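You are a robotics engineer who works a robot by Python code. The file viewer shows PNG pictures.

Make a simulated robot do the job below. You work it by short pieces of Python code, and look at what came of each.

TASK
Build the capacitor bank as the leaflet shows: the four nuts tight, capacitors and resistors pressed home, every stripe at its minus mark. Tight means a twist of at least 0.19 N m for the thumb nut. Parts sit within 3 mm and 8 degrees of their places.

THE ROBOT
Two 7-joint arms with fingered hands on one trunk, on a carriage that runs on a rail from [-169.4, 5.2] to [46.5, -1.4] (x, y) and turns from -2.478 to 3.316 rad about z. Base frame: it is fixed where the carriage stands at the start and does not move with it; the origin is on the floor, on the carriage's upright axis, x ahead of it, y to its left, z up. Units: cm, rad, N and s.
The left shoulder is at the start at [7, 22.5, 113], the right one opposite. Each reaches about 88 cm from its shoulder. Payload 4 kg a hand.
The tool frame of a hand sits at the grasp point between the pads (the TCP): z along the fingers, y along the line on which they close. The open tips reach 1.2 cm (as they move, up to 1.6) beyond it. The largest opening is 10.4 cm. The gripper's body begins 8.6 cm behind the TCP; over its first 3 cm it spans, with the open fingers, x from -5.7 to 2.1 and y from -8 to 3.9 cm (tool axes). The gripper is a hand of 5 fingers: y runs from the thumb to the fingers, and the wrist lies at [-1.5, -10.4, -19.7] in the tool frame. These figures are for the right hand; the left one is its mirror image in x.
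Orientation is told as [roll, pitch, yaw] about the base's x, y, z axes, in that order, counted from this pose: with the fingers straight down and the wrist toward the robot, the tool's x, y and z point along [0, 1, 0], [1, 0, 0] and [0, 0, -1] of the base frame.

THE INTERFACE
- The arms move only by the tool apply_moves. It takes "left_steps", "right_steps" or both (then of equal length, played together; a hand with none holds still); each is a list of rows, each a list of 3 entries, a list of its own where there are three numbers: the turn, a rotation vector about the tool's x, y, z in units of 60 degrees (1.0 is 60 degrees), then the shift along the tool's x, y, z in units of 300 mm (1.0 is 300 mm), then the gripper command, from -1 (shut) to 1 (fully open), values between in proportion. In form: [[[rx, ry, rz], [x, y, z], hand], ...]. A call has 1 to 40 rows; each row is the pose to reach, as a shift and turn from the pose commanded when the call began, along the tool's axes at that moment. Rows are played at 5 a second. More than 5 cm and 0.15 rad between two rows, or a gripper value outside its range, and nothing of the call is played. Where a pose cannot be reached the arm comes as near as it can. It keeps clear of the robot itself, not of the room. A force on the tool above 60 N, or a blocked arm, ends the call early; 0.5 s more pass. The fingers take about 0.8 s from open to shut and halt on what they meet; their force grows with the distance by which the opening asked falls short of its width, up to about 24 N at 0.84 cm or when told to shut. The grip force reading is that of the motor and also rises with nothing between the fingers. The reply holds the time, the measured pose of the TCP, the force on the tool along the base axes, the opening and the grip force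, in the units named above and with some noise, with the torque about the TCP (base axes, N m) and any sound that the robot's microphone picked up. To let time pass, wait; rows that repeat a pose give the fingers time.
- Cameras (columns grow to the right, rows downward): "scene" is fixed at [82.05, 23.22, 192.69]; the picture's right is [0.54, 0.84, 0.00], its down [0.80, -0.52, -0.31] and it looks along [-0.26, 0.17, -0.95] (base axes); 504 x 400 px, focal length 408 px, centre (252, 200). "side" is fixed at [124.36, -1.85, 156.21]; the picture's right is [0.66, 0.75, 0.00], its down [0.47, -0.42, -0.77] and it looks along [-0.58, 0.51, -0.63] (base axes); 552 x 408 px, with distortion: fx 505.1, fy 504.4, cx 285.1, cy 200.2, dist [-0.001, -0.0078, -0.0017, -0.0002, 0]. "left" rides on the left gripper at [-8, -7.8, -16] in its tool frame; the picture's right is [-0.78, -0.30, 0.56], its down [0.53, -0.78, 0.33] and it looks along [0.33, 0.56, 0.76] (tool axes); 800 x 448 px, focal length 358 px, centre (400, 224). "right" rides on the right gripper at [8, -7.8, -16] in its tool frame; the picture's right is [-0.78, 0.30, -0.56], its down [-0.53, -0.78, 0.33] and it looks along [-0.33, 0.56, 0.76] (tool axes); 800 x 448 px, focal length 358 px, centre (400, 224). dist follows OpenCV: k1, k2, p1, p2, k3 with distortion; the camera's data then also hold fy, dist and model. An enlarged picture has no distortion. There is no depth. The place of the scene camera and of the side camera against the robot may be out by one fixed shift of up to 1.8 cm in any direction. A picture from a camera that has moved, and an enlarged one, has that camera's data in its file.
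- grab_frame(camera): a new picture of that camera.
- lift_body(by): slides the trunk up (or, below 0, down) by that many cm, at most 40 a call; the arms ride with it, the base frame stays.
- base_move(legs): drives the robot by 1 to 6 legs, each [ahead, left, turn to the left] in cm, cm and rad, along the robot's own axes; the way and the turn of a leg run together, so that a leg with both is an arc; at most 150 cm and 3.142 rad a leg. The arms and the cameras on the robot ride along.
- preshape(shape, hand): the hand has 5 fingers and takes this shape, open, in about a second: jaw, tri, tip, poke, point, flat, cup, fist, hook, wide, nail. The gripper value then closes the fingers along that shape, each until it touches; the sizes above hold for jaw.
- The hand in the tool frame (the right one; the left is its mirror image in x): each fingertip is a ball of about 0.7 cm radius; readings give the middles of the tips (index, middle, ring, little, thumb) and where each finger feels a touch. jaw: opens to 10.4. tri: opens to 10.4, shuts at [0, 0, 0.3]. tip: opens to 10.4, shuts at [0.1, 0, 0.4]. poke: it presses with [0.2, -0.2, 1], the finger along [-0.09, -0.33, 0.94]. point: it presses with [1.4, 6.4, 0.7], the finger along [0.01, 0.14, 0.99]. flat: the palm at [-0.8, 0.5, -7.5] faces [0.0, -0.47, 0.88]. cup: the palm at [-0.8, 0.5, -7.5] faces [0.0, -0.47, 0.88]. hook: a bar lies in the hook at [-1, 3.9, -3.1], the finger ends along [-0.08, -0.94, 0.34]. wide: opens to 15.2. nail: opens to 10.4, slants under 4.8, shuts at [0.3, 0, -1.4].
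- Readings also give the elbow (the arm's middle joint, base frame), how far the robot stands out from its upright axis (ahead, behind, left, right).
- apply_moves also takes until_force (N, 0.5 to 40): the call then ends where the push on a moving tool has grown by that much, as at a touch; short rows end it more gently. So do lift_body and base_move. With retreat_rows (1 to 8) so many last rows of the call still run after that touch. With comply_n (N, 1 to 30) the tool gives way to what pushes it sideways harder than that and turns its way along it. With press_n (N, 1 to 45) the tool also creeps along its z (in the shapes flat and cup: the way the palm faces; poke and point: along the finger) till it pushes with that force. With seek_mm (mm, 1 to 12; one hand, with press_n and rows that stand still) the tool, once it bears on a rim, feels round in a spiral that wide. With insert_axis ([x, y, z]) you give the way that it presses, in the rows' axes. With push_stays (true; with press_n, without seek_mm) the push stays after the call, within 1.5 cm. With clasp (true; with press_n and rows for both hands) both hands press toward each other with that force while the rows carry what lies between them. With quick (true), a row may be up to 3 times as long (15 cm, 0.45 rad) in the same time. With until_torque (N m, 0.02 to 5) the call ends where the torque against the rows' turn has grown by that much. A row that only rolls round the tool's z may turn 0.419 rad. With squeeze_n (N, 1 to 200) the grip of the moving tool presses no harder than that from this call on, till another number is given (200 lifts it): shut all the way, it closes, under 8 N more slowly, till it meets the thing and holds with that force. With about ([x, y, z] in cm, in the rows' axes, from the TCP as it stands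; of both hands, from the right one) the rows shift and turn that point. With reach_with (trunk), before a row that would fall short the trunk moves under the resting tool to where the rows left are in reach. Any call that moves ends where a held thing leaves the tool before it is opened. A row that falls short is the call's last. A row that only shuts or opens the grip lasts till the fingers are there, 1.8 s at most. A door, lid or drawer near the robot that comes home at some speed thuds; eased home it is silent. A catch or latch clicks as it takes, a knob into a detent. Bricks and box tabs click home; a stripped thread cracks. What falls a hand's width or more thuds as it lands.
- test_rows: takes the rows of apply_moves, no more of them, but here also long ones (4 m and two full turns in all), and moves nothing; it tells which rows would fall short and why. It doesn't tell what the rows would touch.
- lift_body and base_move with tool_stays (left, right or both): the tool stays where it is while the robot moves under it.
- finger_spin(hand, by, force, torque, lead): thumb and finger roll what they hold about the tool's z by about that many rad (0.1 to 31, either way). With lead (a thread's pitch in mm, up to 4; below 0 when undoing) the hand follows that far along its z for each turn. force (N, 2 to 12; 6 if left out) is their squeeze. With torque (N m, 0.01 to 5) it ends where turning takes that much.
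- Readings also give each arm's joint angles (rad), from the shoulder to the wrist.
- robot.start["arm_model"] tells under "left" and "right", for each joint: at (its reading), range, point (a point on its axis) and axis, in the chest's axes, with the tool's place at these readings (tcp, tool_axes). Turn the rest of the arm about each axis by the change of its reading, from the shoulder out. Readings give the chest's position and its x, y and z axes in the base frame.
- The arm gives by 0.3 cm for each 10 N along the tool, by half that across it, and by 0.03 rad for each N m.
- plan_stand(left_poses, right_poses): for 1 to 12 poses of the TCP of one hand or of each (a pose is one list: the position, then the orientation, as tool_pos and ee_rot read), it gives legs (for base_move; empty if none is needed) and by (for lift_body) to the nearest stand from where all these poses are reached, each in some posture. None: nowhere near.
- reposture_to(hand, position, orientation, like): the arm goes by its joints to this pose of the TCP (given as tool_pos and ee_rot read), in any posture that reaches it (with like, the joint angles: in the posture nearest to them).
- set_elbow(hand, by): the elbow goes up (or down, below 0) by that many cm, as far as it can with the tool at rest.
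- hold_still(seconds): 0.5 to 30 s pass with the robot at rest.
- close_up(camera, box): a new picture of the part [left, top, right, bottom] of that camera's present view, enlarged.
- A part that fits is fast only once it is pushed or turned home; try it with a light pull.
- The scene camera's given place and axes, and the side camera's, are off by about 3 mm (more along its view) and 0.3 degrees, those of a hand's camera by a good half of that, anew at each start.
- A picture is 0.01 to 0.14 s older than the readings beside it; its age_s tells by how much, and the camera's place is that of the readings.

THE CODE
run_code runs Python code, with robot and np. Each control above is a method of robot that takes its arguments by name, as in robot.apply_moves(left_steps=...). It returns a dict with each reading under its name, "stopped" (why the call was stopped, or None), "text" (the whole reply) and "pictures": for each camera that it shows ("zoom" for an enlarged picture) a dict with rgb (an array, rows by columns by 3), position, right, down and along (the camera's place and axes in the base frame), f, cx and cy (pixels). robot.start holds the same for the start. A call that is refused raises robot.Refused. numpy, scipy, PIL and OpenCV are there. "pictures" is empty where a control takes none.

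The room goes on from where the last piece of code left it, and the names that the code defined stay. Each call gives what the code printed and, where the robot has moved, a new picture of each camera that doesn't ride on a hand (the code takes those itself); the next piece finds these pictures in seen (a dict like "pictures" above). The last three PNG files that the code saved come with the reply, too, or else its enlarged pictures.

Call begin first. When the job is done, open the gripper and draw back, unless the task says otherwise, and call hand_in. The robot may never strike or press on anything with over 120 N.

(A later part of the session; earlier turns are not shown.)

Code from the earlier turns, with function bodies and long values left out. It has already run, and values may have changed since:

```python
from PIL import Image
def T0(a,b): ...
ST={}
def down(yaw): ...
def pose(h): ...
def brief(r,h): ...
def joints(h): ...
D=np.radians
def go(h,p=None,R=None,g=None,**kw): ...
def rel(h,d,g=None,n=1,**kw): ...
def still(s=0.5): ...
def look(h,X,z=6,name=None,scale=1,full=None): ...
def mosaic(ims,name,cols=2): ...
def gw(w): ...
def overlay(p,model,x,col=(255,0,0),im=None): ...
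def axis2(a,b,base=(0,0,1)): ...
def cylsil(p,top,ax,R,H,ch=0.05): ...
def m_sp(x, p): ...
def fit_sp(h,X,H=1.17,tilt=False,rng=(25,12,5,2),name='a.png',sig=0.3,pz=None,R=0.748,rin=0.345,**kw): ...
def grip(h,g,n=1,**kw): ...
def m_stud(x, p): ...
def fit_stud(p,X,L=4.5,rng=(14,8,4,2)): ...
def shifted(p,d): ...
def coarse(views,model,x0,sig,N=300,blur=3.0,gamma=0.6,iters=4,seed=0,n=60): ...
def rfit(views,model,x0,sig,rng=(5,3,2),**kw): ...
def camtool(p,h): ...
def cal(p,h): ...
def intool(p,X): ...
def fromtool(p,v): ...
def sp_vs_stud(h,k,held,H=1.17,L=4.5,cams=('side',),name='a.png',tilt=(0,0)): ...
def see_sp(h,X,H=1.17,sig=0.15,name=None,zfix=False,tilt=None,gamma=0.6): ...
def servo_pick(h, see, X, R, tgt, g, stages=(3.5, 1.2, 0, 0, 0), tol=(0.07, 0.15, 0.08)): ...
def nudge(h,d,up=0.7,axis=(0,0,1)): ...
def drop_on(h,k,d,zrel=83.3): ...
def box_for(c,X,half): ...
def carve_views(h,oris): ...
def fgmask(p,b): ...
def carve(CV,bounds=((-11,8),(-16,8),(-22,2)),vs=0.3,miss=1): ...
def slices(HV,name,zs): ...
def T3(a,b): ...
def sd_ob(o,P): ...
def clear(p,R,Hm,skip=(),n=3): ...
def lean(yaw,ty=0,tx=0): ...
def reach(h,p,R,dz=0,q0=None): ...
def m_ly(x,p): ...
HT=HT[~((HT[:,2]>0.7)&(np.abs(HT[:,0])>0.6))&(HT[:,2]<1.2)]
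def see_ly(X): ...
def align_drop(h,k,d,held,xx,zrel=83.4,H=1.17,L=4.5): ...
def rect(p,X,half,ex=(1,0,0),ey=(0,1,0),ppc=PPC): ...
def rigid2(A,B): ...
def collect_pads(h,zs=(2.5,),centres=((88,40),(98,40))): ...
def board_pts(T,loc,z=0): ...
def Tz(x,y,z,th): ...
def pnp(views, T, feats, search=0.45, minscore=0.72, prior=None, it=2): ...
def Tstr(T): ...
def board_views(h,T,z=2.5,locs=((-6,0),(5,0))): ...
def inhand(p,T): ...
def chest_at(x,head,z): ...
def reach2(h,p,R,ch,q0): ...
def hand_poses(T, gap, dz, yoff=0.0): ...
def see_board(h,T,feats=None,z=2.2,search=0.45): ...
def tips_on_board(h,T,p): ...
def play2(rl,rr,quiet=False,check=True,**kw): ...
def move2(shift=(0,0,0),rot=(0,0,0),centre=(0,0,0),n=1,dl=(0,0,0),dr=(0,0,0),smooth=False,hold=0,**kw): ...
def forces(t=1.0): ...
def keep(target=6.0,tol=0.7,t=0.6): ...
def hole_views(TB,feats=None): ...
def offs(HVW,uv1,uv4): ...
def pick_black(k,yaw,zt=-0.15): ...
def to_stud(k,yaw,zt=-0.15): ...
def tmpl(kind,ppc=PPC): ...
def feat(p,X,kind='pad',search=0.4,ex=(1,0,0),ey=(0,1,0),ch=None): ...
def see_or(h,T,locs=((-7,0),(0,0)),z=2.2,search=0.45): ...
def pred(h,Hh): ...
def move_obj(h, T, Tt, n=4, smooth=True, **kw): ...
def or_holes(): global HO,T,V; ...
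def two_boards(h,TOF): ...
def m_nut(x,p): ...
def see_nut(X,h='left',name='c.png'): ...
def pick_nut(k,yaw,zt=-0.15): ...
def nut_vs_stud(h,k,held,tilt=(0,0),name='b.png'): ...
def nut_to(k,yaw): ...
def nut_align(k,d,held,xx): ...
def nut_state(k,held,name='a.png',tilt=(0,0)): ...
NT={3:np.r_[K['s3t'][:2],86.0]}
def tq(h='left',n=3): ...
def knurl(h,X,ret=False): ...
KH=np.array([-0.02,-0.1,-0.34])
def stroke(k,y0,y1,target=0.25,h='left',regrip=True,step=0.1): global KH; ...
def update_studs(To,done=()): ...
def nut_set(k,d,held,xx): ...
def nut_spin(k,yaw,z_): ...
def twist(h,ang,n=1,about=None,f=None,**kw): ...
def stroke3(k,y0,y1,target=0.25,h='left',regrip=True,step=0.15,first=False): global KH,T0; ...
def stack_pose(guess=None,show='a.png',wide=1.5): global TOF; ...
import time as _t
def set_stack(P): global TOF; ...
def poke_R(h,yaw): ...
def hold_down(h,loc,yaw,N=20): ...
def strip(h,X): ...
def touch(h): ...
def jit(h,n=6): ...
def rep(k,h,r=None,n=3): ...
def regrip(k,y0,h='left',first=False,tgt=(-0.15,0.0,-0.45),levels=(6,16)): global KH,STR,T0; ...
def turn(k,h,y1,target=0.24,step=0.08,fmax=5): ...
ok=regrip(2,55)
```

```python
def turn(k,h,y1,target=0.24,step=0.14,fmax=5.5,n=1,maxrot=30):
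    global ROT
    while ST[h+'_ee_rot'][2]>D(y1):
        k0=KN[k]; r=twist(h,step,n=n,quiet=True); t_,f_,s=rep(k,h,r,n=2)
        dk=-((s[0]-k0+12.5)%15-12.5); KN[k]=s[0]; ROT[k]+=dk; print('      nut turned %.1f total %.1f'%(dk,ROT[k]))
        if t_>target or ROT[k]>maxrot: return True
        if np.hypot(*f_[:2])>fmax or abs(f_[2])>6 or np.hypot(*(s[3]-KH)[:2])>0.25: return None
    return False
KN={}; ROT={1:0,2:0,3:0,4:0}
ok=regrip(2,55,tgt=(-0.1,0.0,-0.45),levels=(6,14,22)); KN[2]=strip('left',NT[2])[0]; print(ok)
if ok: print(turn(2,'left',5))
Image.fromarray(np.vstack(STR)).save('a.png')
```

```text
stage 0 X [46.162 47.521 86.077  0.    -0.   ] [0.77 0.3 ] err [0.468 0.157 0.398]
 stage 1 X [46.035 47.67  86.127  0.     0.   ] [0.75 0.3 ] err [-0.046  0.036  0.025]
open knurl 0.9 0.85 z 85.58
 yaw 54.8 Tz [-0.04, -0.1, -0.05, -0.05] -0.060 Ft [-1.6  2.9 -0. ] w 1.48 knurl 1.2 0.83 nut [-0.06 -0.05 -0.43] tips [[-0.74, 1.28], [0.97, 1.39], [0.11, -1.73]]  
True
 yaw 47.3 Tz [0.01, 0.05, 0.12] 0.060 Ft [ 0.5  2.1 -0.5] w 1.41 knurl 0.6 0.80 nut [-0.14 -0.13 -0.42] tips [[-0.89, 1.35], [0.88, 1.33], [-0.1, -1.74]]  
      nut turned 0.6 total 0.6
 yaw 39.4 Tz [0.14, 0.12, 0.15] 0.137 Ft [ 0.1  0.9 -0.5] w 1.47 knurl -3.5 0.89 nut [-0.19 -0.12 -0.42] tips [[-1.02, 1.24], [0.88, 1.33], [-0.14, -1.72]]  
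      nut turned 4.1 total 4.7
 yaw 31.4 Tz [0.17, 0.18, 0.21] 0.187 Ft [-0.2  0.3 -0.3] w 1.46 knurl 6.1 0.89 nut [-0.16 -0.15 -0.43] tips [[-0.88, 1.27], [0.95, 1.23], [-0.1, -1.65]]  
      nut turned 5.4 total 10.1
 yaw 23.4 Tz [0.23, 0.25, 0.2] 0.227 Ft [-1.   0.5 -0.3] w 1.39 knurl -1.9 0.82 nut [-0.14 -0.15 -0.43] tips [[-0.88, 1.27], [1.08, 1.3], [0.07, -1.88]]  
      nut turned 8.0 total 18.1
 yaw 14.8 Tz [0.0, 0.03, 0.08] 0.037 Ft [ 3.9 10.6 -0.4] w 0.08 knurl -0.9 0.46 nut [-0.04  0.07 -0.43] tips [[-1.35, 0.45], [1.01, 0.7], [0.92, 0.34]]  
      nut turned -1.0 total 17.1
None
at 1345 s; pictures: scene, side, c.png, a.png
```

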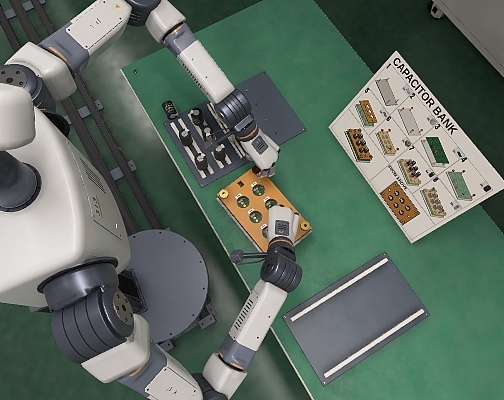

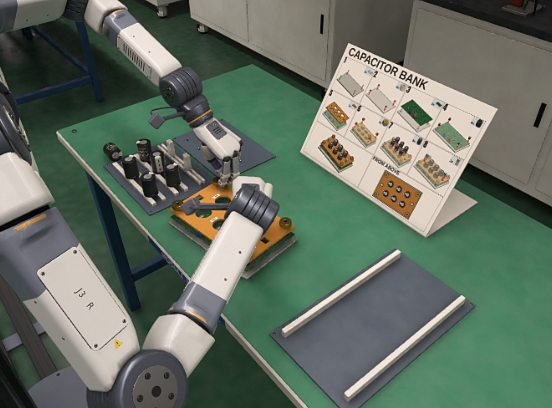

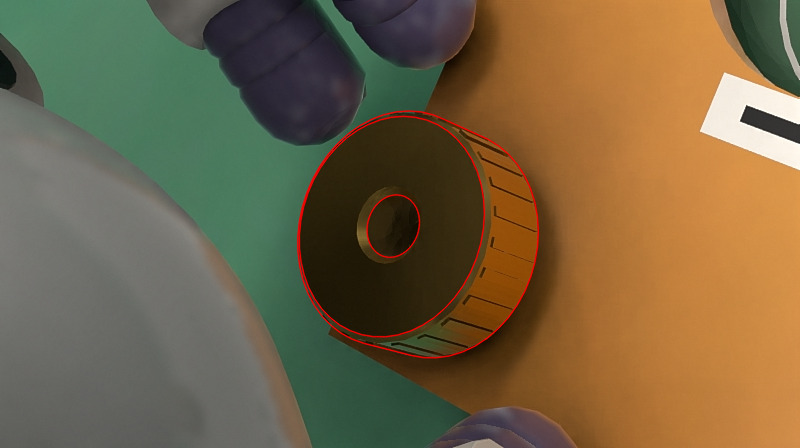

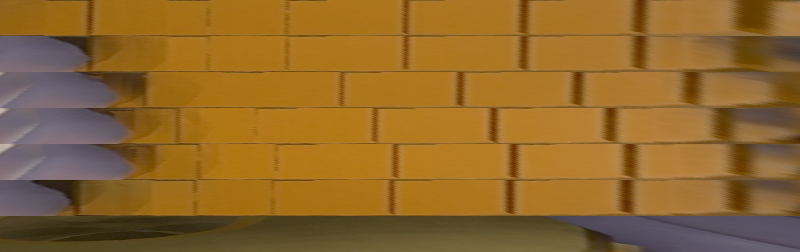

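```python
grip('left',gw(4.5),squeeze_n=6); rel('left',[0,0,2.5],n=2,quiet=True); still()
xx,q,pz=see_nut(NT[2]+[-0.5,0,0]); print(xx,q); KH=intool(pz,xx[:3]); print(strip('left',xx[:3])[:2])
rel('right',[6,-8,10],quiet=True); rel('left',[-3,3,8],quiet=True)
t0=_t.time(); P=stack_pose(wide=0); print(_t.time()-t0)
```

```text
t=1346.6 left p=[46.32, 47.92, 85.88] rpy=[0.001, -0.003, 0.261] F=[0.4, 0.4, -0.5] T=[-0.02, -0.03, 0.04] w=4.51 ff=0.0 | left joints allow a turn about the tool's z of: [0.0, -2.793]
[45.729 47.129 86.088  0.    -0.     1.26   1.08   0.335] [0.73 0.44]
(np.float64(-5.7324511850967825), np.float64(0.8678662959482284))
1 [47.002 36.051 86.05 ] [47.071 35.723 86.085] [0.54 0.58]
2 [45.986 47.606 86.05 ] [45.795 47.215 86.023] [0.34 0.48]
3 [66.905 49.447 86.05 ] [66.566 49.523 86.061] [0.67 0.41]
4 [67.921 37.891 86.05 ] [67.863 38.029 86.051] [0.4 0.4]
45.24860668182373
at 1350 s; pictures: scene, side, c.png, a.png
```

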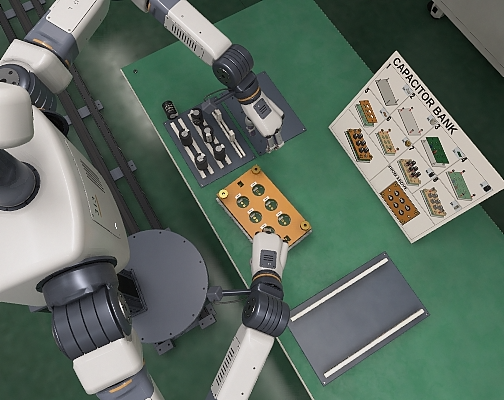

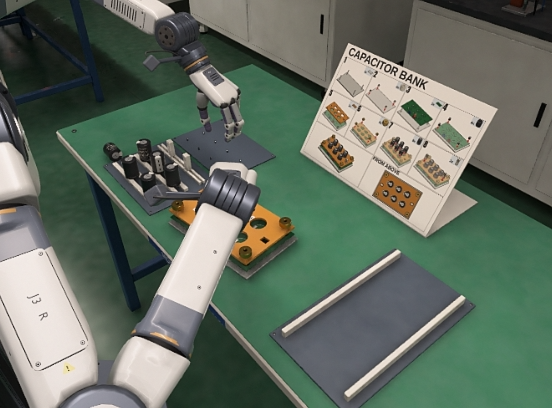

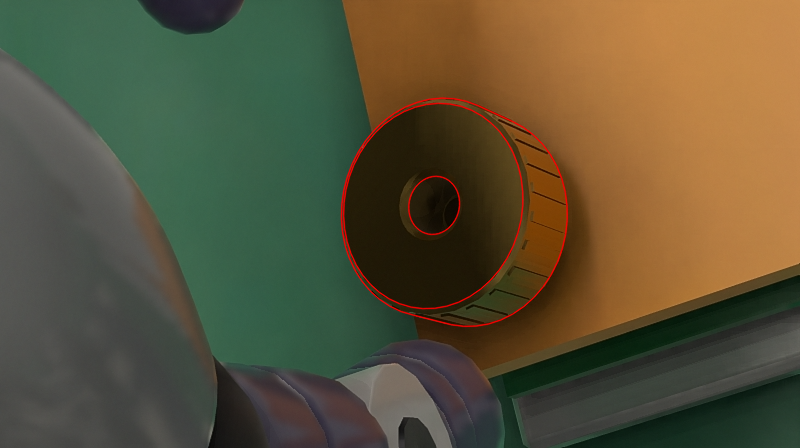

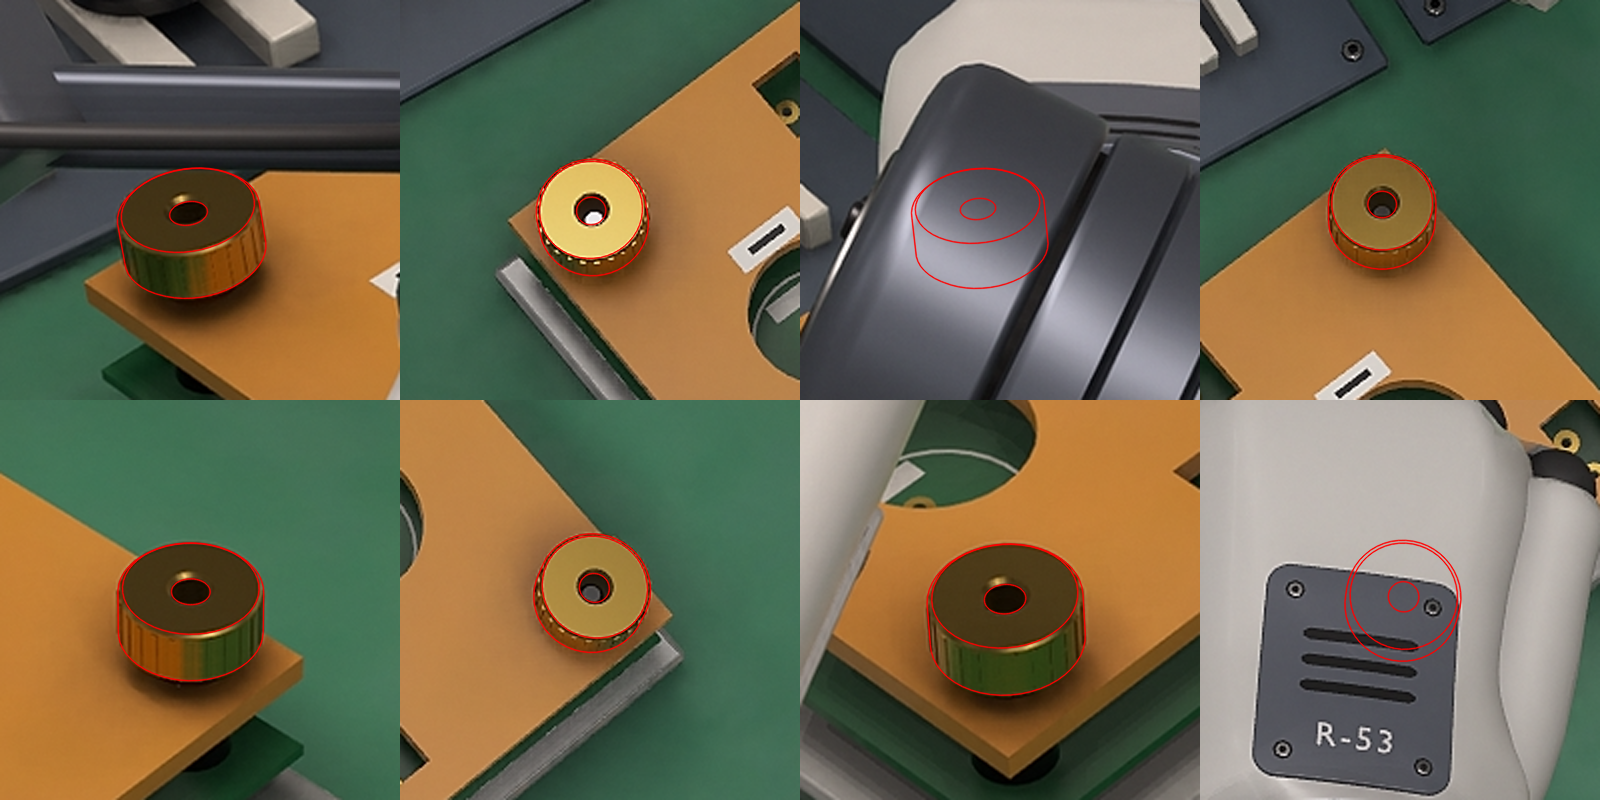

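```python
set_stack(P)
go('right',[90,22,100],poke_R('right',115),quiet=True)
go('left',[*NT[1][:2],93],down(D(60)),quiet=True); joints('left')
print([clear(NT[1]-[0,0,0.45],down(D(y)),HT,('table','s1','orange','board','plate'),n=1) for y in (0,15,40,60)])
ok=regrip(1,60,first=True,tgt=(-0.12,0.0,-0.45),levels=(6,17)); KN[1]=strip('left',NT[1])[0]; print(ok)
if ok: print(turn(1,'left',5,target=0.175,maxrot=90))
Image.fromarray(np.vstack(STR)).save('a.png')
```

```text
stack [56.754 42.615 84.23 ] rot(deg) [0.    0.    6.347]
left q [ 1.328  0.524 -1.848  2.367  0.48  -1.443  1.599] margin [1.64 0.93 0.72 0.15 2.38 0.56 1.4 ] elbow [11.63, 39.97, 117.42] chest z 124.93
[[(5.47, 'rack', [-0.2, -2.8, 1.1])], [(5.46, 'rack', [0.4, -2.8, 1.1])], [(5.74, 'rack', [0.4, -2.8, 1.1])], [(6.17, 'rack', [1.0, -3.1, 0.5])]]
 stage 0 X [47.007 35.659 86.151  0.    -0.   ] [0.8  0.32] err [-0.02  -0.036  1.918]
 stage 1 X [47.075 35.662 86.092 -0.    -0.   ] [0.79 0.35] err [ 0.093 -0.045  0.576]
 stage 2 X [46.956 35.565 86.09  -0.    -0.   ] [0.8  0.31] err [-0.07  -0.02  -0.004]
 stage 3 X [46.964 35.563 86.09   0.     0.   ] [0.81 0.32] err [-0.069 -0.023 -0.002]
 stage 4 X [47.033 35.471 86.111  0.    -0.   ] [0.75 0.33] err [ 0.039 -0.012  0.008]
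open knurl 0.7 0.84 z 85.73
 yaw 59.9 Tz [-0.01, 0.0, -0.05, -0.02] -0.020 Ft [0.3 0.8 0.1] w 1.58 knurl 4.0 0.81 nut [-0.09 -0.05 -0.45] tips [[-0.78, 1.39], [0.89, 1.47], [-0.05, -1.72]]  
True
 yaw 52.0 Tz [0.0, 0.02, 0.02] 0.013 Ft [ 0.5  1.2 -0.3] w 1.62 knurl -2.0 0.83 nut [-0.1  -0.04 -0.45] tips [[-0.86, 1.39], [0.86, 1.39], [0.03, -1.74]]  
      nut turned 6.0 total 6.0
 yaw 44.1 Tz [0.02, 0.0, 0.0] 0.007 Ft [ 0.9 -0.1  0.1] w 1.57 knurl 4.8 0.84 nut [-0.1  -0.06 -0.44] tips [[-0.86, 1.39], [0.86, 1.39], [0.03, -1.74]]  
      nut turned 8.2 total 14.2
 yaw 36.0 Tz [0.01, 0.01, -0.01] 0.003 Ft [ 0.  -0.3  0.4] w 1.57 knurl -3.2 0.86 nut [-0.11 -0.07 -0.44] tips [[-0.86, 1.39], [0.86, 1.39], [0.03, -1.74]]  
      nut turned 8.0 total 22.2
 yaw 28.2 Tz [0.01, 0.03, 0.03] 0.023 Ft [ 0.2 -0.9 -0.1] w 1.57 knurl 4.1 0.85 nut [-0.1  -0.08 -0.44] tips [[-0.86, 1.39], [0.86, 1.39], [0.03, -1.74]]  
      nut turned 7.7 total 29.9
 yaw 19.9 Tz [0.03, 0.05, 0.01] 0.030 Ft [ 2.4 -1.7 -0. ] w 1.58 knurl -5.0 0.85 nut [-0.09 -0.11 -0.44] tips [[-0.96, 1.34], [0.74, 1.35], [0.03, -1.74]]  
      nut turned 9.1 total 39.0
 yaw 11.9 Tz [0.04, 0.03, 0.02] 0.030 Ft [ 1.7 -1.9  0.3] w 1.58 knurl 2.9 0.86 nut [-0.11 -0.11 -0.44] tips [[-0.96, 1.34], [0.74, 1.35], [0.03, -1.74]]  
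      nut turned 7.1 total 46.1
 yaw 3.8 Tz [0.04, 0.03, 0.02] 0.030 Ft [ 1.4 -2.2  0.2] w 1.59 knurl -4.2 0.81 nut [-0.13 -0.12 -0.44] tips [[-0.94, 1.43], [0.74, 1.35], [-0.18, -1.62]]  
      nut turned 7.1 total 53.2
False
at 1375 s; pictures: scene, side, c.png, a.png
```

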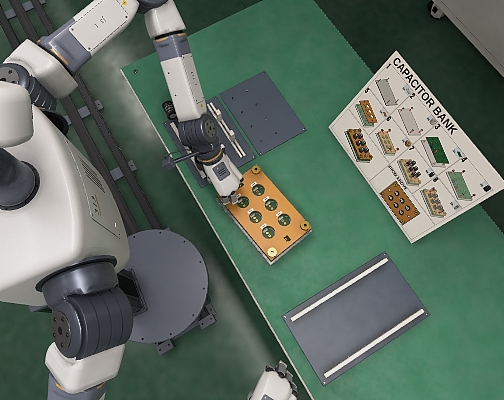

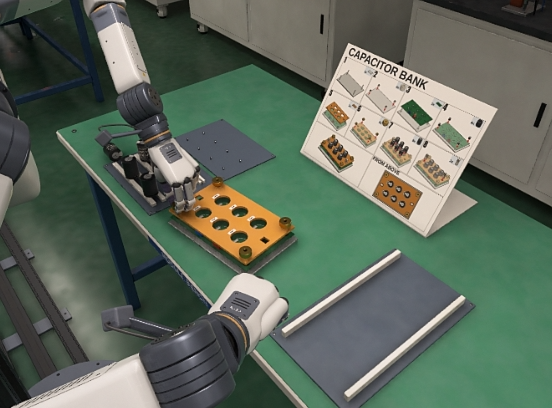

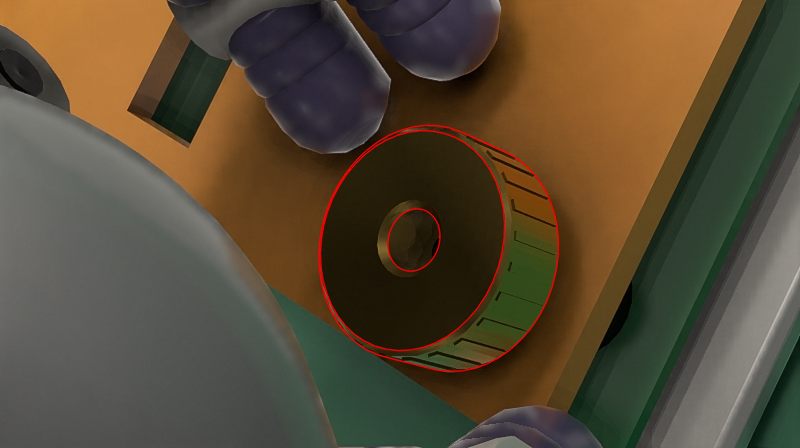

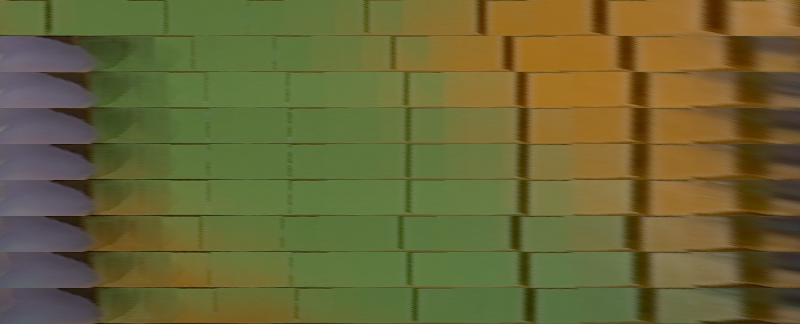

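```python
def strokeK(k,y0=60,y1=5,target=0.175,N=17,h='left',tx=-0.12,maxrot=999,first=False):
    ok=regrip(k,y0,h=h,first=first,tgt=(tx,-0.03,-0.45),levels=(6,N) if N<19 else (6,14,N)); KN[k]=strip(h,NT[k])[0]
    if not ok: return None
    return turn(k,h,y1,target=target,maxrot=maxrot)
for i in range(2):
    res=strokeK(1); print('RES',res)
    if res is not False: break
Image.fromarray(np.vstack(STR)).save('a.png')
```

```text
stage 0 X [47.038 35.559 86.19   0.    -0.   ] [0.77 0.41] err [-0.018 -0.148  0.221]
 stage 1 X [47.145 35.62  86.156 -0.    -0.   ] [0.8  0.23] err [-0.05  -0.06  -0.024]
open knurl -4.0 0.84 z 85.6
 yaw 59.9 Tz [-0.02, 0.01, 0.01, 0.02] 0.005 Ft [ 1.   1.4 -0.7] w 1.58 knurl -4.1 0.86 nut [-0.2  -0.15 -0.47] tips [[-0.93, 1.42], [0.89, 1.33], [0.06, -1.84]]  
 yaw 52.2 Tz [0.06, -0.03, 0.01] 0.013 Ft [ 1.3  0.9 -0.7] w 1.46 knurl 5.3 0.85 nut [-0.22 -0.16 -0.47] tips [[-0.86, 1.42], [0.74, 1.3], [-0.02, -1.79]]  
      nut turned 5.6 total 58.8
 yaw 43.9 Tz [0.04, -0.04, -0.01] -0.003 Ft [ 0.4 -0.4 -0.1] w 1.53 knurl -4.0 0.87 nut [-0.19 -0.17 -0.47] tips [[-0.74, 1.36], [0.96, 1.26], [-0.02, -1.79]]  
      nut turned 9.3 total 68.1
 yaw 36.2 Tz [0.02, 0.0, -0.03] -0.003 Ft [ 0.4 -0.  -0.4] w 1.52 knurl 5.5 0.85 nut [-0.21 -0.17 -0.46] tips [[-0.74, 1.36], [0.96, 1.26], [-0.02, -1.79]]  
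      nut turned 5.5 total 73.6
 yaw 28.3 Tz [0.01, 0.0, 0.01] 0.007 Ft [-1.3 -1.7 -0.1] w 1.41 knurl -4.7 0.87 nut [-0.18 -0.19 -0.47] tips [[-0.9, 1.29], [1.06, 1.32], [0.09, -1.88]]  
      nut turned 10.2 total 83.8
 yaw 20.5 Tz [-0.02, 0.05, 0.01] 0.013 Ft [-1.  -2.7 -1.6] w 1.46 knurl 1.9 0.86 nut [-0.2  -0.22 -0.48] tips [[-0.89, 1.29], [0.8, 1.23], [0.09, -1.88]]  
      nut turned 8.4 total 92.1
 yaw 12.0 Tz [-0.01, 0.0, 0.01] 0.000 Ft [-2.5 -2.9 -0.5] w 1.47 knurl -6.3 0.86 nut [-0.24 -0.2  -0.47] tips [[-0.89, 1.29], [0.75, 1.37], [0.0, -1.77]]  
      nut turned 8.3 total 100.4
 yaw 3.9 Tz [0.01, 0.0, 0.05] 0.020 Ft [-1.4 -3.5 -0.1] w 1.47 knurl 1.6 0.85 nut [-0.25 -0.2  -0.47] tips [[-0.89, 1.29], [0.79, 1.27], [0.0, -1.77]]  
      nut turned 7.1 total 107.5
RES False
 stage 0 X [47.039 35.434 86.081 -0.    -0.   ] [0.78 0.3 ] err [-0.03   0.07   0.354]
 stage 1 X [47.02  35.603 86.08   0.    -0.   ] [0.79 0.35] err [-0.018 -0.022  0.068]
open knurl 1.7 0.83 z 85.66
 yaw 60.2 Tz [0.02, 0.04, 0.02, 0.02] 0.025 Ft [ 0.5  0.2 -0. ] w 1.65 knurl 1.5 0.82 nut [-0.15 -0.02 -0.39] tips [[-0.92, 1.58], [0.86, 1.48], [-0.03, -1.7]]  
 yaw 52.0 Tz [0.02, 0.0, 0.05] 0.023 Ft [-0.1 -0.4 -0.2] w 1.64 knurl -6.4 0.84 nut [-0.13  0.01 -0.39] tips [[-0.92, 1.58], [0.86, 1.48], [-0.03, -1.7]]  
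      nut turned 7.9 total 115.4
 yaw 44.0 Tz [0.03, 0.0, 0.0] 0.010 Ft [ 0.5 -0.5  0.2] w 1.65 knurl 0.5 0.85 nut [-0.11  0.01 -0.39] tips [[-0.92, 1.58], [0.86, 1.48], [-0.03, -1.7]]  
      nut turned 8.2 total 123.5
 yaw 36.2 Tz [-0.01, 0.0, 0.03] 0.007 Ft [ 0.5 -1.8 -0.6] w 1.48 knurl 6.1 0.87 nut [-0.15 -0.08 -0.39] tips [[-0.94, 1.36], [0.81, 1.4], [-0.03, -1.7]]  
      nut turned 9.3 total 132.9
 yaw 28.3 Tz [0.03, -0.02, 0.03] 0.013 Ft [ 0.7 -0.9 -0.3] w 1.5 knurl -2.6 0.87 nut [-0.16 -0.03 -0.39] tips [[-0.94, 1.36], [0.81, 1.4], [0.12, -1.67]]  
      nut turned 8.8 total 141.6
 yaw 20.0 Tz [-0.03, -0.02, 0.0] -0.017 Ft [ 0.6 -2.7  0.1] w 1.56 knurl 4.8 0.87 nut [-0.1  -0.04 -0.4 ] tips [[-0.94, 1.36], [1.03, 1.35], [0.05, -1.7]]  
      nut turned 7.5 total 149.2
 yaw 11.9 Tz [0.04, 0.02, 0.0] 0.020 Ft [ 0.8 -3.9  0.2] w 1.6 knurl 1.4 0.86 nut [-0.12 -0.08 -0.39] tips [[-0.78, 1.45], [0.94, 1.32], [-0.12, -1.72]]  
      nut turned 3.5 total 152.7
 yaw 4.0 Tz [0.01, 0.07, 0.06] 0.047 Ft [ 0.4 -5.  -0.1] w 1.6 knurl 6.1 0.85 nut [-0.14 -0.1  -0.4 ] tips [[-0.76, 1.39], [0.98, 1.28], [-0.01, -1.68]]  
      nut turned 10.3 total 162.9
RES False
at 1416 s; pictures: scene, side, c.png, a.png
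```

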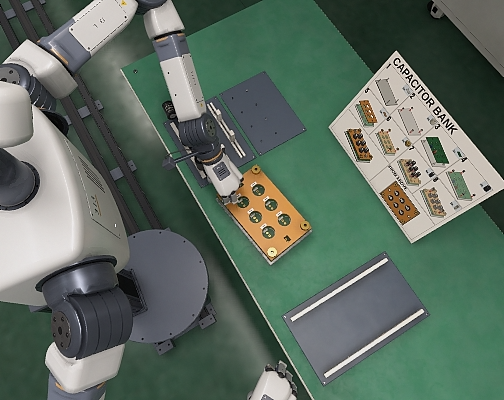

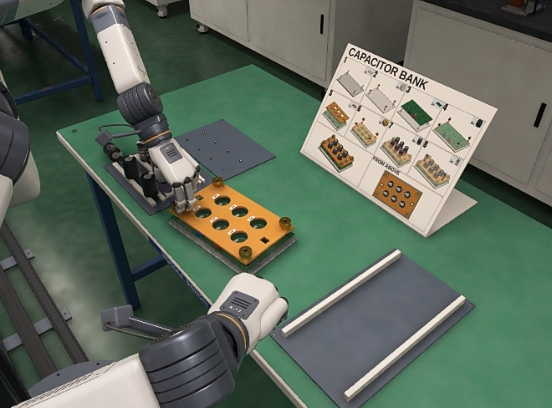

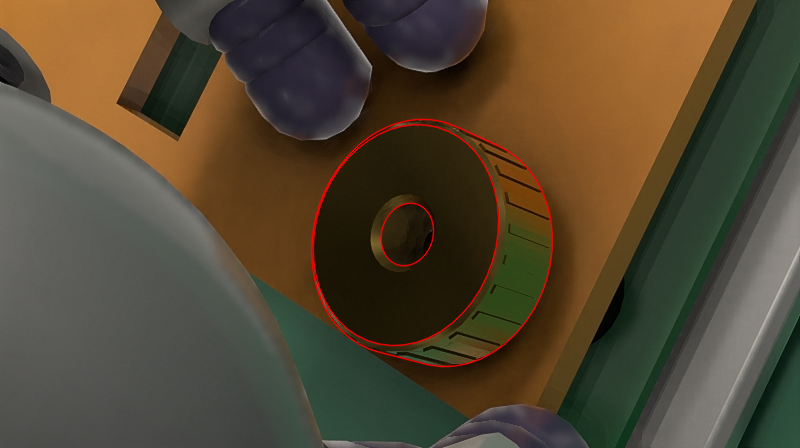

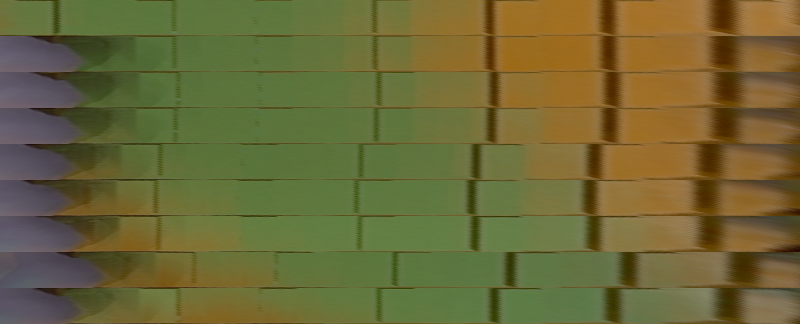

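```python
def turn(k,h,y1,target=0.24,step=0.14,fmax=5.5,n=1,maxrot=30):
    global ROT
    f_=np.array(ST[h+'_mean force'])
    while ST[h+'_ee_rot'][2]>D(y1):
        k0=KN[k]; r=twist(h,step,n=n,f=f_*0.7,quiet=True); t_,f_,s=rep(k,h,r,n=2)
        dk=-((s[0]-k0+12.5)%15-12.5); KN[k]=s[0]; ROT[k]+=dk; print('      nut turned %.1f total %.1f'%(dk,ROT[k]))
        if t_>target or ROT[k]>maxrot: return True
        if np.hypot(*f_[:2])>fmax or abs(f_[2])>6 or np.hypot(*(s[3]-KH)[:2])>0.25: return None
    return False
for i in range(2):
    res=strokeK(1); print('RES',res)
    if res is not False: break
Image.fromarray(np.vstack(STR)).save('a.png')
```

```text
stage 0 X [47.048 35.66  86.216  0.     0.   ] [0.83 0.32] err [ 0.32  -0.152  0.453]
 stage 1 X [46.996 35.665 86.142 -0.    -0.   ] [0.76 0.31] err [-0.009 -0.031 -0.049]
open knurl 5.0 0.86 z 85.58
 yaw 59.8 Tz [-0.06, -0.05, -0.03, 0.01] -0.033 Ft [-2.5 -0.4  0.2] w 1.13 knurl 5.2 0.80 nut [-0.03 -0.04 -0.5 ] tips [[-0.76, 1.08], [1.0, 1.24], [-0.09, -1.43]]  
 yaw 52.1 Tz [0.03, 0.06, 0.09] 0.060 Ft [-2.1 -0.3  0.2] w 1.09 knurl 3.0 0.90 nut [-0.09 -0.07 -0.49] tips [[-0.76, 1.08], [0.97, 1.23], [-0.09, -1.48]]  
      nut turned 2.2 total 165.2
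 yaw 44.2 Tz [0.08, 0.04, 0.05] 0.057 Ft [-1.3 -0.4 -0.3] w 1.11 knurl -6.3 0.91 nut [-0.03 -0.06 -0.51] tips [[-0.76, 1.08], [0.99, 1.2], [0.0, -1.49]]  
      nut turned 9.3 total 174.5
 yaw 36.3 Tz [0.07, 0.1, 0.1] 0.090 Ft [-2.   0.8  0.1] w 1.1 knurl -3.5 0.90 nut [-0.06 -0.1  -0.5 ] tips [[-0.82, 1.13], [0.78, 1.29], [0.1, -1.46]]  
      nut turned 12.2 total 186.7
 yaw 28.2 Tz [0.08, 0.09, 0.04] 0.070 Ft [-0.6 -1.4 -0.2] w 1.13 knurl 4.6 0.87 nut [-0.08 -0.09 -0.5 ] tips [[-0.87, 1.03], [0.98, 1.22], [0.01, -1.51]]  
      nut turned 6.9 total 193.5
 yaw 20.4 Tz [0.13, 0.13, 0.13] 0.130 Ft [ 2.1 -1.6  0. ] w 1.12 knurl -0.1 0.90 nut [-0.08 -0.11 -0.5 ] tips [[-0.87, 1.03], [0.98, 1.22], [-0.12, -1.5]]  
      nut turned 4.8 total 198.3
 yaw 12.0 Tz [0.07, 0.07, 0.13] 0.090 Ft [ 1.1 -2.   0.6] w 1.12 knurl -6.8 0.89 nut [-0.09 -0.12 -0.5 ] tips [[-0.87, 1.03], [0.98, 1.22], [-0.19, -1.52]]  
      nut turned 6.6 total 204.9
 yaw 4.2 Tz [0.17, 0.13, 0.14] 0.147 Ft [ 0.9 -2.2 -0.1] w 1.13 knurl 1.4 0.90 nut [-0.09 -0.13 -0.5 ] tips [[-0.87, 1.03], [0.98, 1.22], [-0.08, -1.46]]  
      nut turned 6.9 total 211.8
RES False
 stage 0 X [47.03  35.647 86.139  0.    -0.   ] [0.81 0.37] err [-0.097 -0.106  0.296]
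 stage 1 X [47.052 35.616 86.022  0.     0.   ] [0.78 0.23] err [-0.13  -0.017 -0.042]
 stage 2 X [47.076 35.625 86.04   0.    -0.   ] [0.8  0.23] err [ 0.063 -0.005 -0.035]
 stage 3 X [47.054 35.673 86.094 -0.    -0.   ] [0.78 0.3 ] err [-0.01  -0.008  0.086]
open knurl 2.4 0.82 z 85.67
 yaw 59.6 Tz [0.03, -0.02, -0.03, -0.05] -0.018 Ft [-0.6  0.5 -0.2] w 1.67 knurl 2.4 0.80 nut [-0.1  -0.06 -0.38] tips [[-0.9, 1.36], [0.89, 1.55], [0.0, -1.74]]  
 yaw 52.1 Tz [0.03, 0.01, 0.08] 0.040 Ft [ 1.1 -0.5 -0.3] w 1.56 knurl 2.3 0.81 nut [-0.11 -0.04 -0.38] tips [[-0.9, 1.36], [0.94, 1.52], [-0.03, -1.75]]  
      nut turned 0.1 total 211.9
 yaw 44.1 Tz [0.12, 0.15, 0.18] 0.150 Ft [ 1.  -2.1 -0.4] w 1.49 knurl 1.6 0.84 nut [-0.12 -0.06 -0.37] tips [[-0.9, 1.36], [1.02, 1.36], [-0.17, -1.7]]  
      nut turned 0.7 total 212.6
 yaw 36.2 Tz [0.13, 0.18, 0.17] 0.160 Ft [ 0.4 -2.8 -0.1] w 1.5 knurl 5.8 0.89 nut [-0.1  -0.03 -0.37] tips [[-0.92, 1.34], [0.88, 1.49], [-0.05, -1.74]]  
      nut turned 10.8 total 223.4
 yaw 28.1 Tz [0.17, 0.22, 0.22] 0.203 Ft [ 0.4 -2.4 -0.1] w 1.5 knurl -1.5 0.87 nut [-0.08 -0.03 -0.38] tips [[-0.97, 1.28], [0.87, 1.55], [-0.05, -1.74]]  
      nut turned 7.2 total 230.7
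RES True
at 1456 s; pictures: scene, side, c.png, a.png
```

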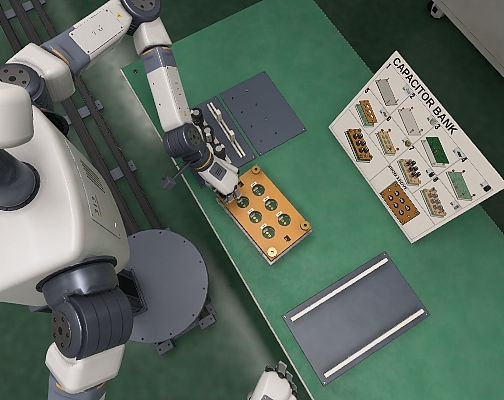

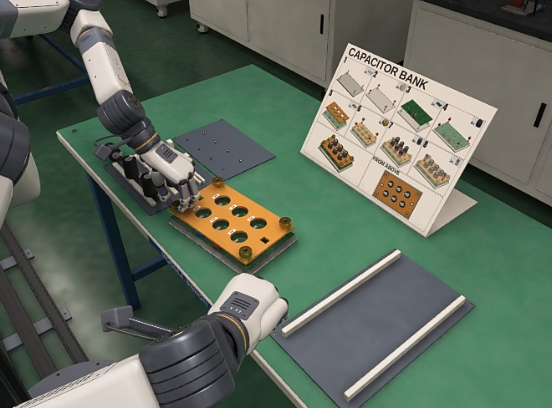

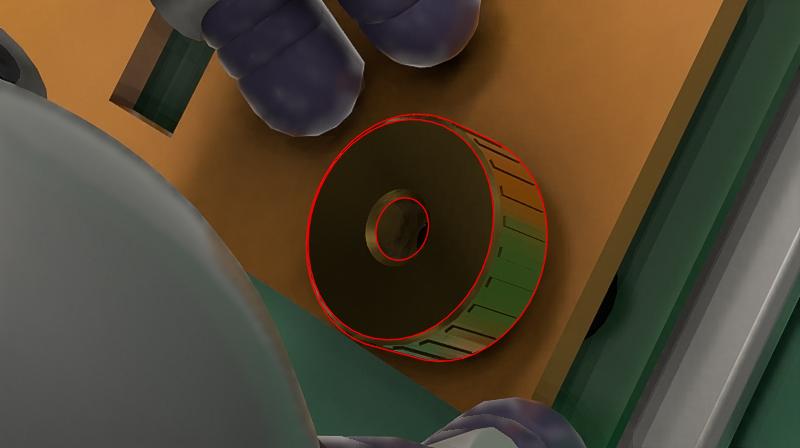

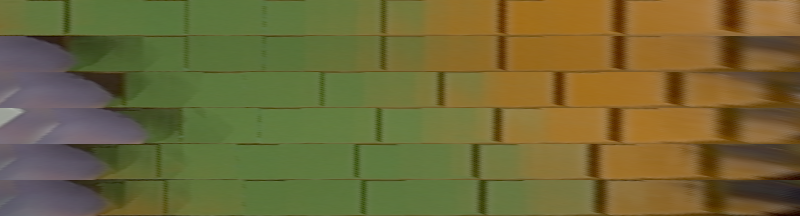

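```python
def strokeK(k,y0=60,y1=5,target=0.175,N=17,h='left',tx=-0.12,tz=-0.45,maxrot=999,first=False,step=0.14):
    ok=regrip(k,y0,h=h,first=first,tgt=(tx,-0.03,tz),levels=(6,N) if N<19 else (6,14,N)); KN[k]=strip(h,NT[k])[0]
    if not ok: return None
    print(touch(h))
    return turn(k,h,y1,target=target,maxrot=maxrot,step=step)
twist('left',-0.05,quiet=True)
res=strokeK(1,tz=-0.55,N=19,target=0.225,maxrot=256,y1=22); print('RES',res,touch('left'))
Image.fromarray(np.vstack(STR)).save('a.png')
```

```text
stage 0 X [46.973 35.693 86.076  0.     0.   ] [0.81 0.32] err [ 0.118 -0.22   0.362]
 stage 1 X [47.052 35.648 86.113  0.    -0.   ] [0.81 0.34] err [ 0.003 -0.036  0.044]
open knurl -0.5 0.80 z 85.51
t=1465.9 left p=[47.06, 35.64, 85.59] rpy=[0.0, 0.002, 1.051] F=[0.2, -0.3, 0.2] T=[0.01, -0.02, -0.03] w=3.96 ff=0.1 | left joints allow a turn about the tool's z of: [1.222, -1.396]
RES None []
at 1466 s; pictures: scene, side, c.png, a.png
```

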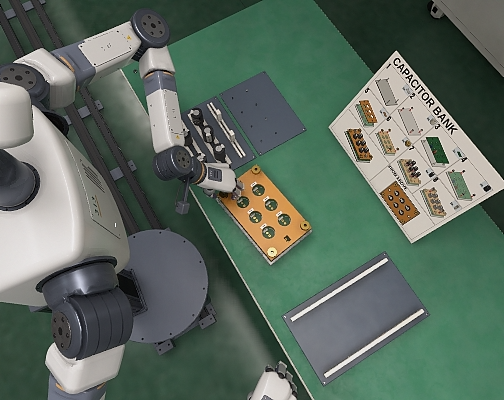

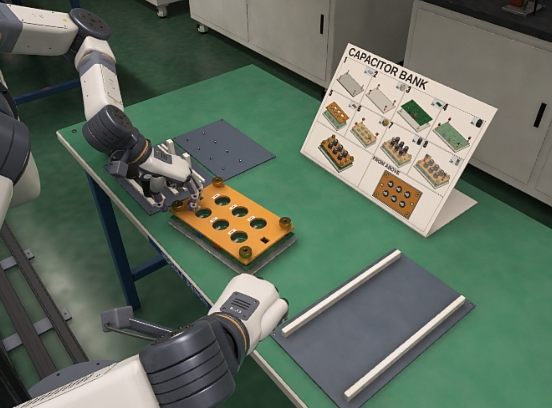

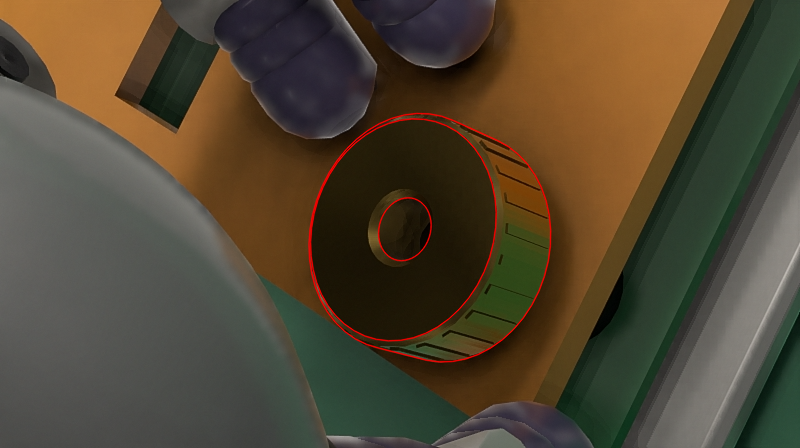

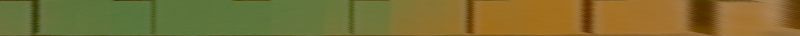

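```python
for N in (6,12,17):
    r=grip('left',-1,squeeze_n=N,n=1 if N==6 else 3); print(ST['left_fingertips'])
    if abs(r['left_contact_force'][2])>8 or ST['left_gripper_width']<0.6: grip('left',gw(3.9),squeeze_n=6); break
rep(1,'left')
a=look('left',NT[1],z=4); b=look('side',NT[1],z=10); mosaic([a['rgb'],b['rgb']],'a.png')
```

```text
t=1467.6 left p=[47.08, 35.67, 85.63] rpy=[0.0, 0.002, 1.051] F=[0.5, 0.9, 0.2] T=[0.02, -0.01, -0.02] w=1.40 ff=4.4 | left_touch: [[-0.59, 0.91, 0.42], [0.66, 1.07, 0.39], -, -, [0.03, -1.22, 0.33]] / left joints allow a turn about the tool's z of: [1.222, -1.396]
[[-0.86, 1.43, 0.35], [0.82, 1.46, 0.39], [2.51, -0.67, -5.84], [3.61, -0.82, -6.46], [-0.09, -1.75, 0.3]]
t=1468.7 left p=[47.07, 35.66, 85.58] rpy=[0.0, 0.002, 1.049] F=[0.4, 1.1, 0.4] T=[0.05, -0.02, 0.03] w=1.51 ff=11.9 | left_touch: [[-0.54, 0.98, 0.39], [0.7, 1.21, 0.46], -, -, [-0.1, -1.24, 0.28]] / left joints allow a turn about the tool's z of: [1.222, -1.396]
[[-0.86, 1.26, 0.43], [0.96, 1.49, 0.36], [2.47, -0.41, -6.61], [3.67, -0.53, -7.03], [-0.05, -1.7, 0.28]]
t=1469.9 left p=[46.92, 35.56, 85.53] rpy=[0.0, 0.002, 1.049] F=[2.8, -0.9, -0.4] T=[0.03, -0.03, -0.06] w=1.50 ff=17.6 | left_touch: [[-0.43, 1.01, 0.41], [0.8, 1.11, 0.43], -, -, [0.05, -1.19, 0.3]] / left joints allow a turn about the tool's z of: [1.222, -1.396]
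[[-0.81, 1.32, 0.41], [1.0, 1.42, 0.36], [2.47, -0.41, -6.61], [3.67, -0.53, -7.03], [0.01, -1.67, 0.27]]
 yaw 60.1 Tz [-0.06, -0.06, -0.03, -0.05] -0.050 Ft [-2.7 -0.1 -0.2] w 1.49 knurl 2.9 0.68 nut [ 0.12 -0.07 -0.51] tips [[-0.81, 1.32], [1.0, 1.42], [0.01, -1.67]]
at 1471 s; pictures: scene, side, a.png
```

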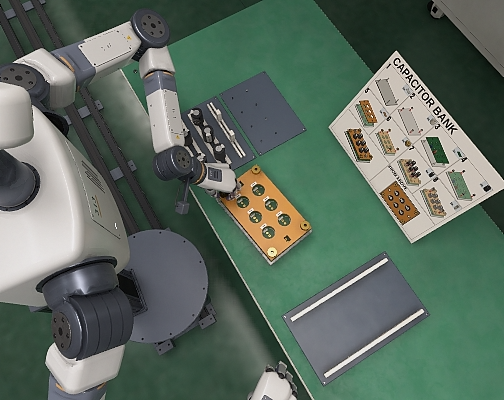

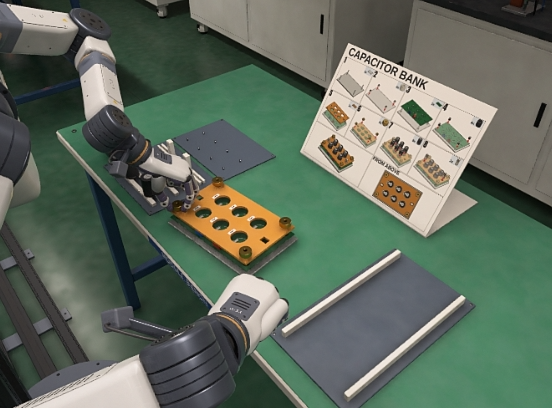

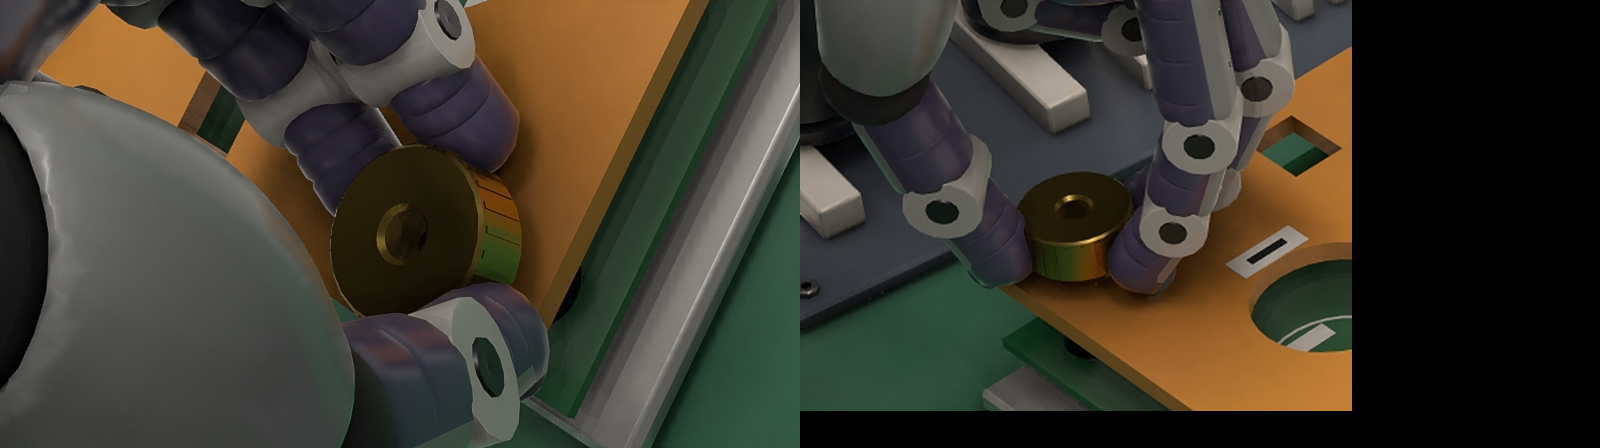

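```python
def regrip(k,y0,h='left',first=False,tgt=(-0.15,0.0,-0.42),levels=(6,16)):
    global KH,T0,STR
    if not first:
        grip(h,gw(3.9),squeeze_n=6,quiet=True)
    xx,pz=servo_pick(h,lambda X:see_nut(X,h),NT[k],down(D(y0)),tgt,gw(3.9),stages=(2.0,0.6,0,0,0) if first else (0.4,0,0,0),tol=(0.05,0.08,0.07))
    KH=intool(pz,xx[:3]); NT[k][:2]=xx[:2]; s=strip(h,NT[k]); STR=[s[2]]; print('open knurl %.1f %.2f'%s[:2],'z',ST[h+'_tool_pos'][2])
    for N in levels:
        r=grip(h,-1,squeeze_n=N,n=(1 if N==levels[0] else 3),quiet=True)
        if abs(r[h+'_contact_force'][2])>8 or ST[h+'_gripper_width']<0.8: brief(r,h); grip(h,gw(3.9),squeeze_n=6); return False
    t_,f_,s=rep(k,h); return True
res=strokeK(1,tz=-0.4,N=19,target=0.225,maxrot=256,y1=15); print('RES',res,touch('left'))
Image.fromarray(np.vstack(STR)).save('a.png')
```

```text
stage 0 X [47.104 35.592 86.147  0.    -0.   ] [0.77 0.34] err [-0.119 -0.218  0.234]
 stage 1 X [47.007 35.639 86.133 -0.     0.   ] [0.83 0.27] err [ 0.007  0.027 -0.035]
open knurl 2.7 0.79 z 85.53
 yaw 60.2 Tz [0.02, 0.0, -0.01, -0.01] 0.000 Ft [ 0.2  0.5 -0.1] w 1.63 knurl 2.6 0.79 nut [-0.11 -0.02 -0.44] tips [[-0.99, 1.51], [0.92, 1.51], [0.02, -1.71]]  
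['[[-0.69, 1.0, 0.29], [0.75, 1.08, 0.42], -, -, [0.0, -1.19, 0.31]]']
 yaw 52.5 Tz [0.08, 0.13, 0.08] 0.097 Ft [0.6 0.5 0.1] w 1.61 knurl 2.3 0.81 nut [-0.13  0.04 -0.43] tips [[-0.92, 1.53], [0.99, 1.35], [-0.11, -1.64]]  
      nut turned 0.3 total 231.0
 yaw 44.6 Tz [0.21, 0.19, 0.19] 0.197 Ft [ 1.3 -0.5  0.1] w 1.63 knurl -1.0 0.79 nut [-0.13  0.04 -0.44] tips [[-0.92, 1.53], [0.93, 1.42], [-0.11, -1.64]]  
      nut turned 3.3 total 234.2
 yaw 36.3 Tz [0.05, -0.01, 0.04] 0.027 Ft [ 8.5  3.1 -0.1] w 0.78 knurl -3.4 0.18 nut [-0.13  0.01 -0.43] tips [[-0.99, 1.43], [0.91, 0.44], [1.05, -0.52]]  
      nut turned 2.4 total 236.6
RES None ['[[-0.95, 0.98, 0.39], -, -, -, [0.62, -0.36, -0.22]]']
at 1486 s; pictures: scene, side, c.png, a.png
```

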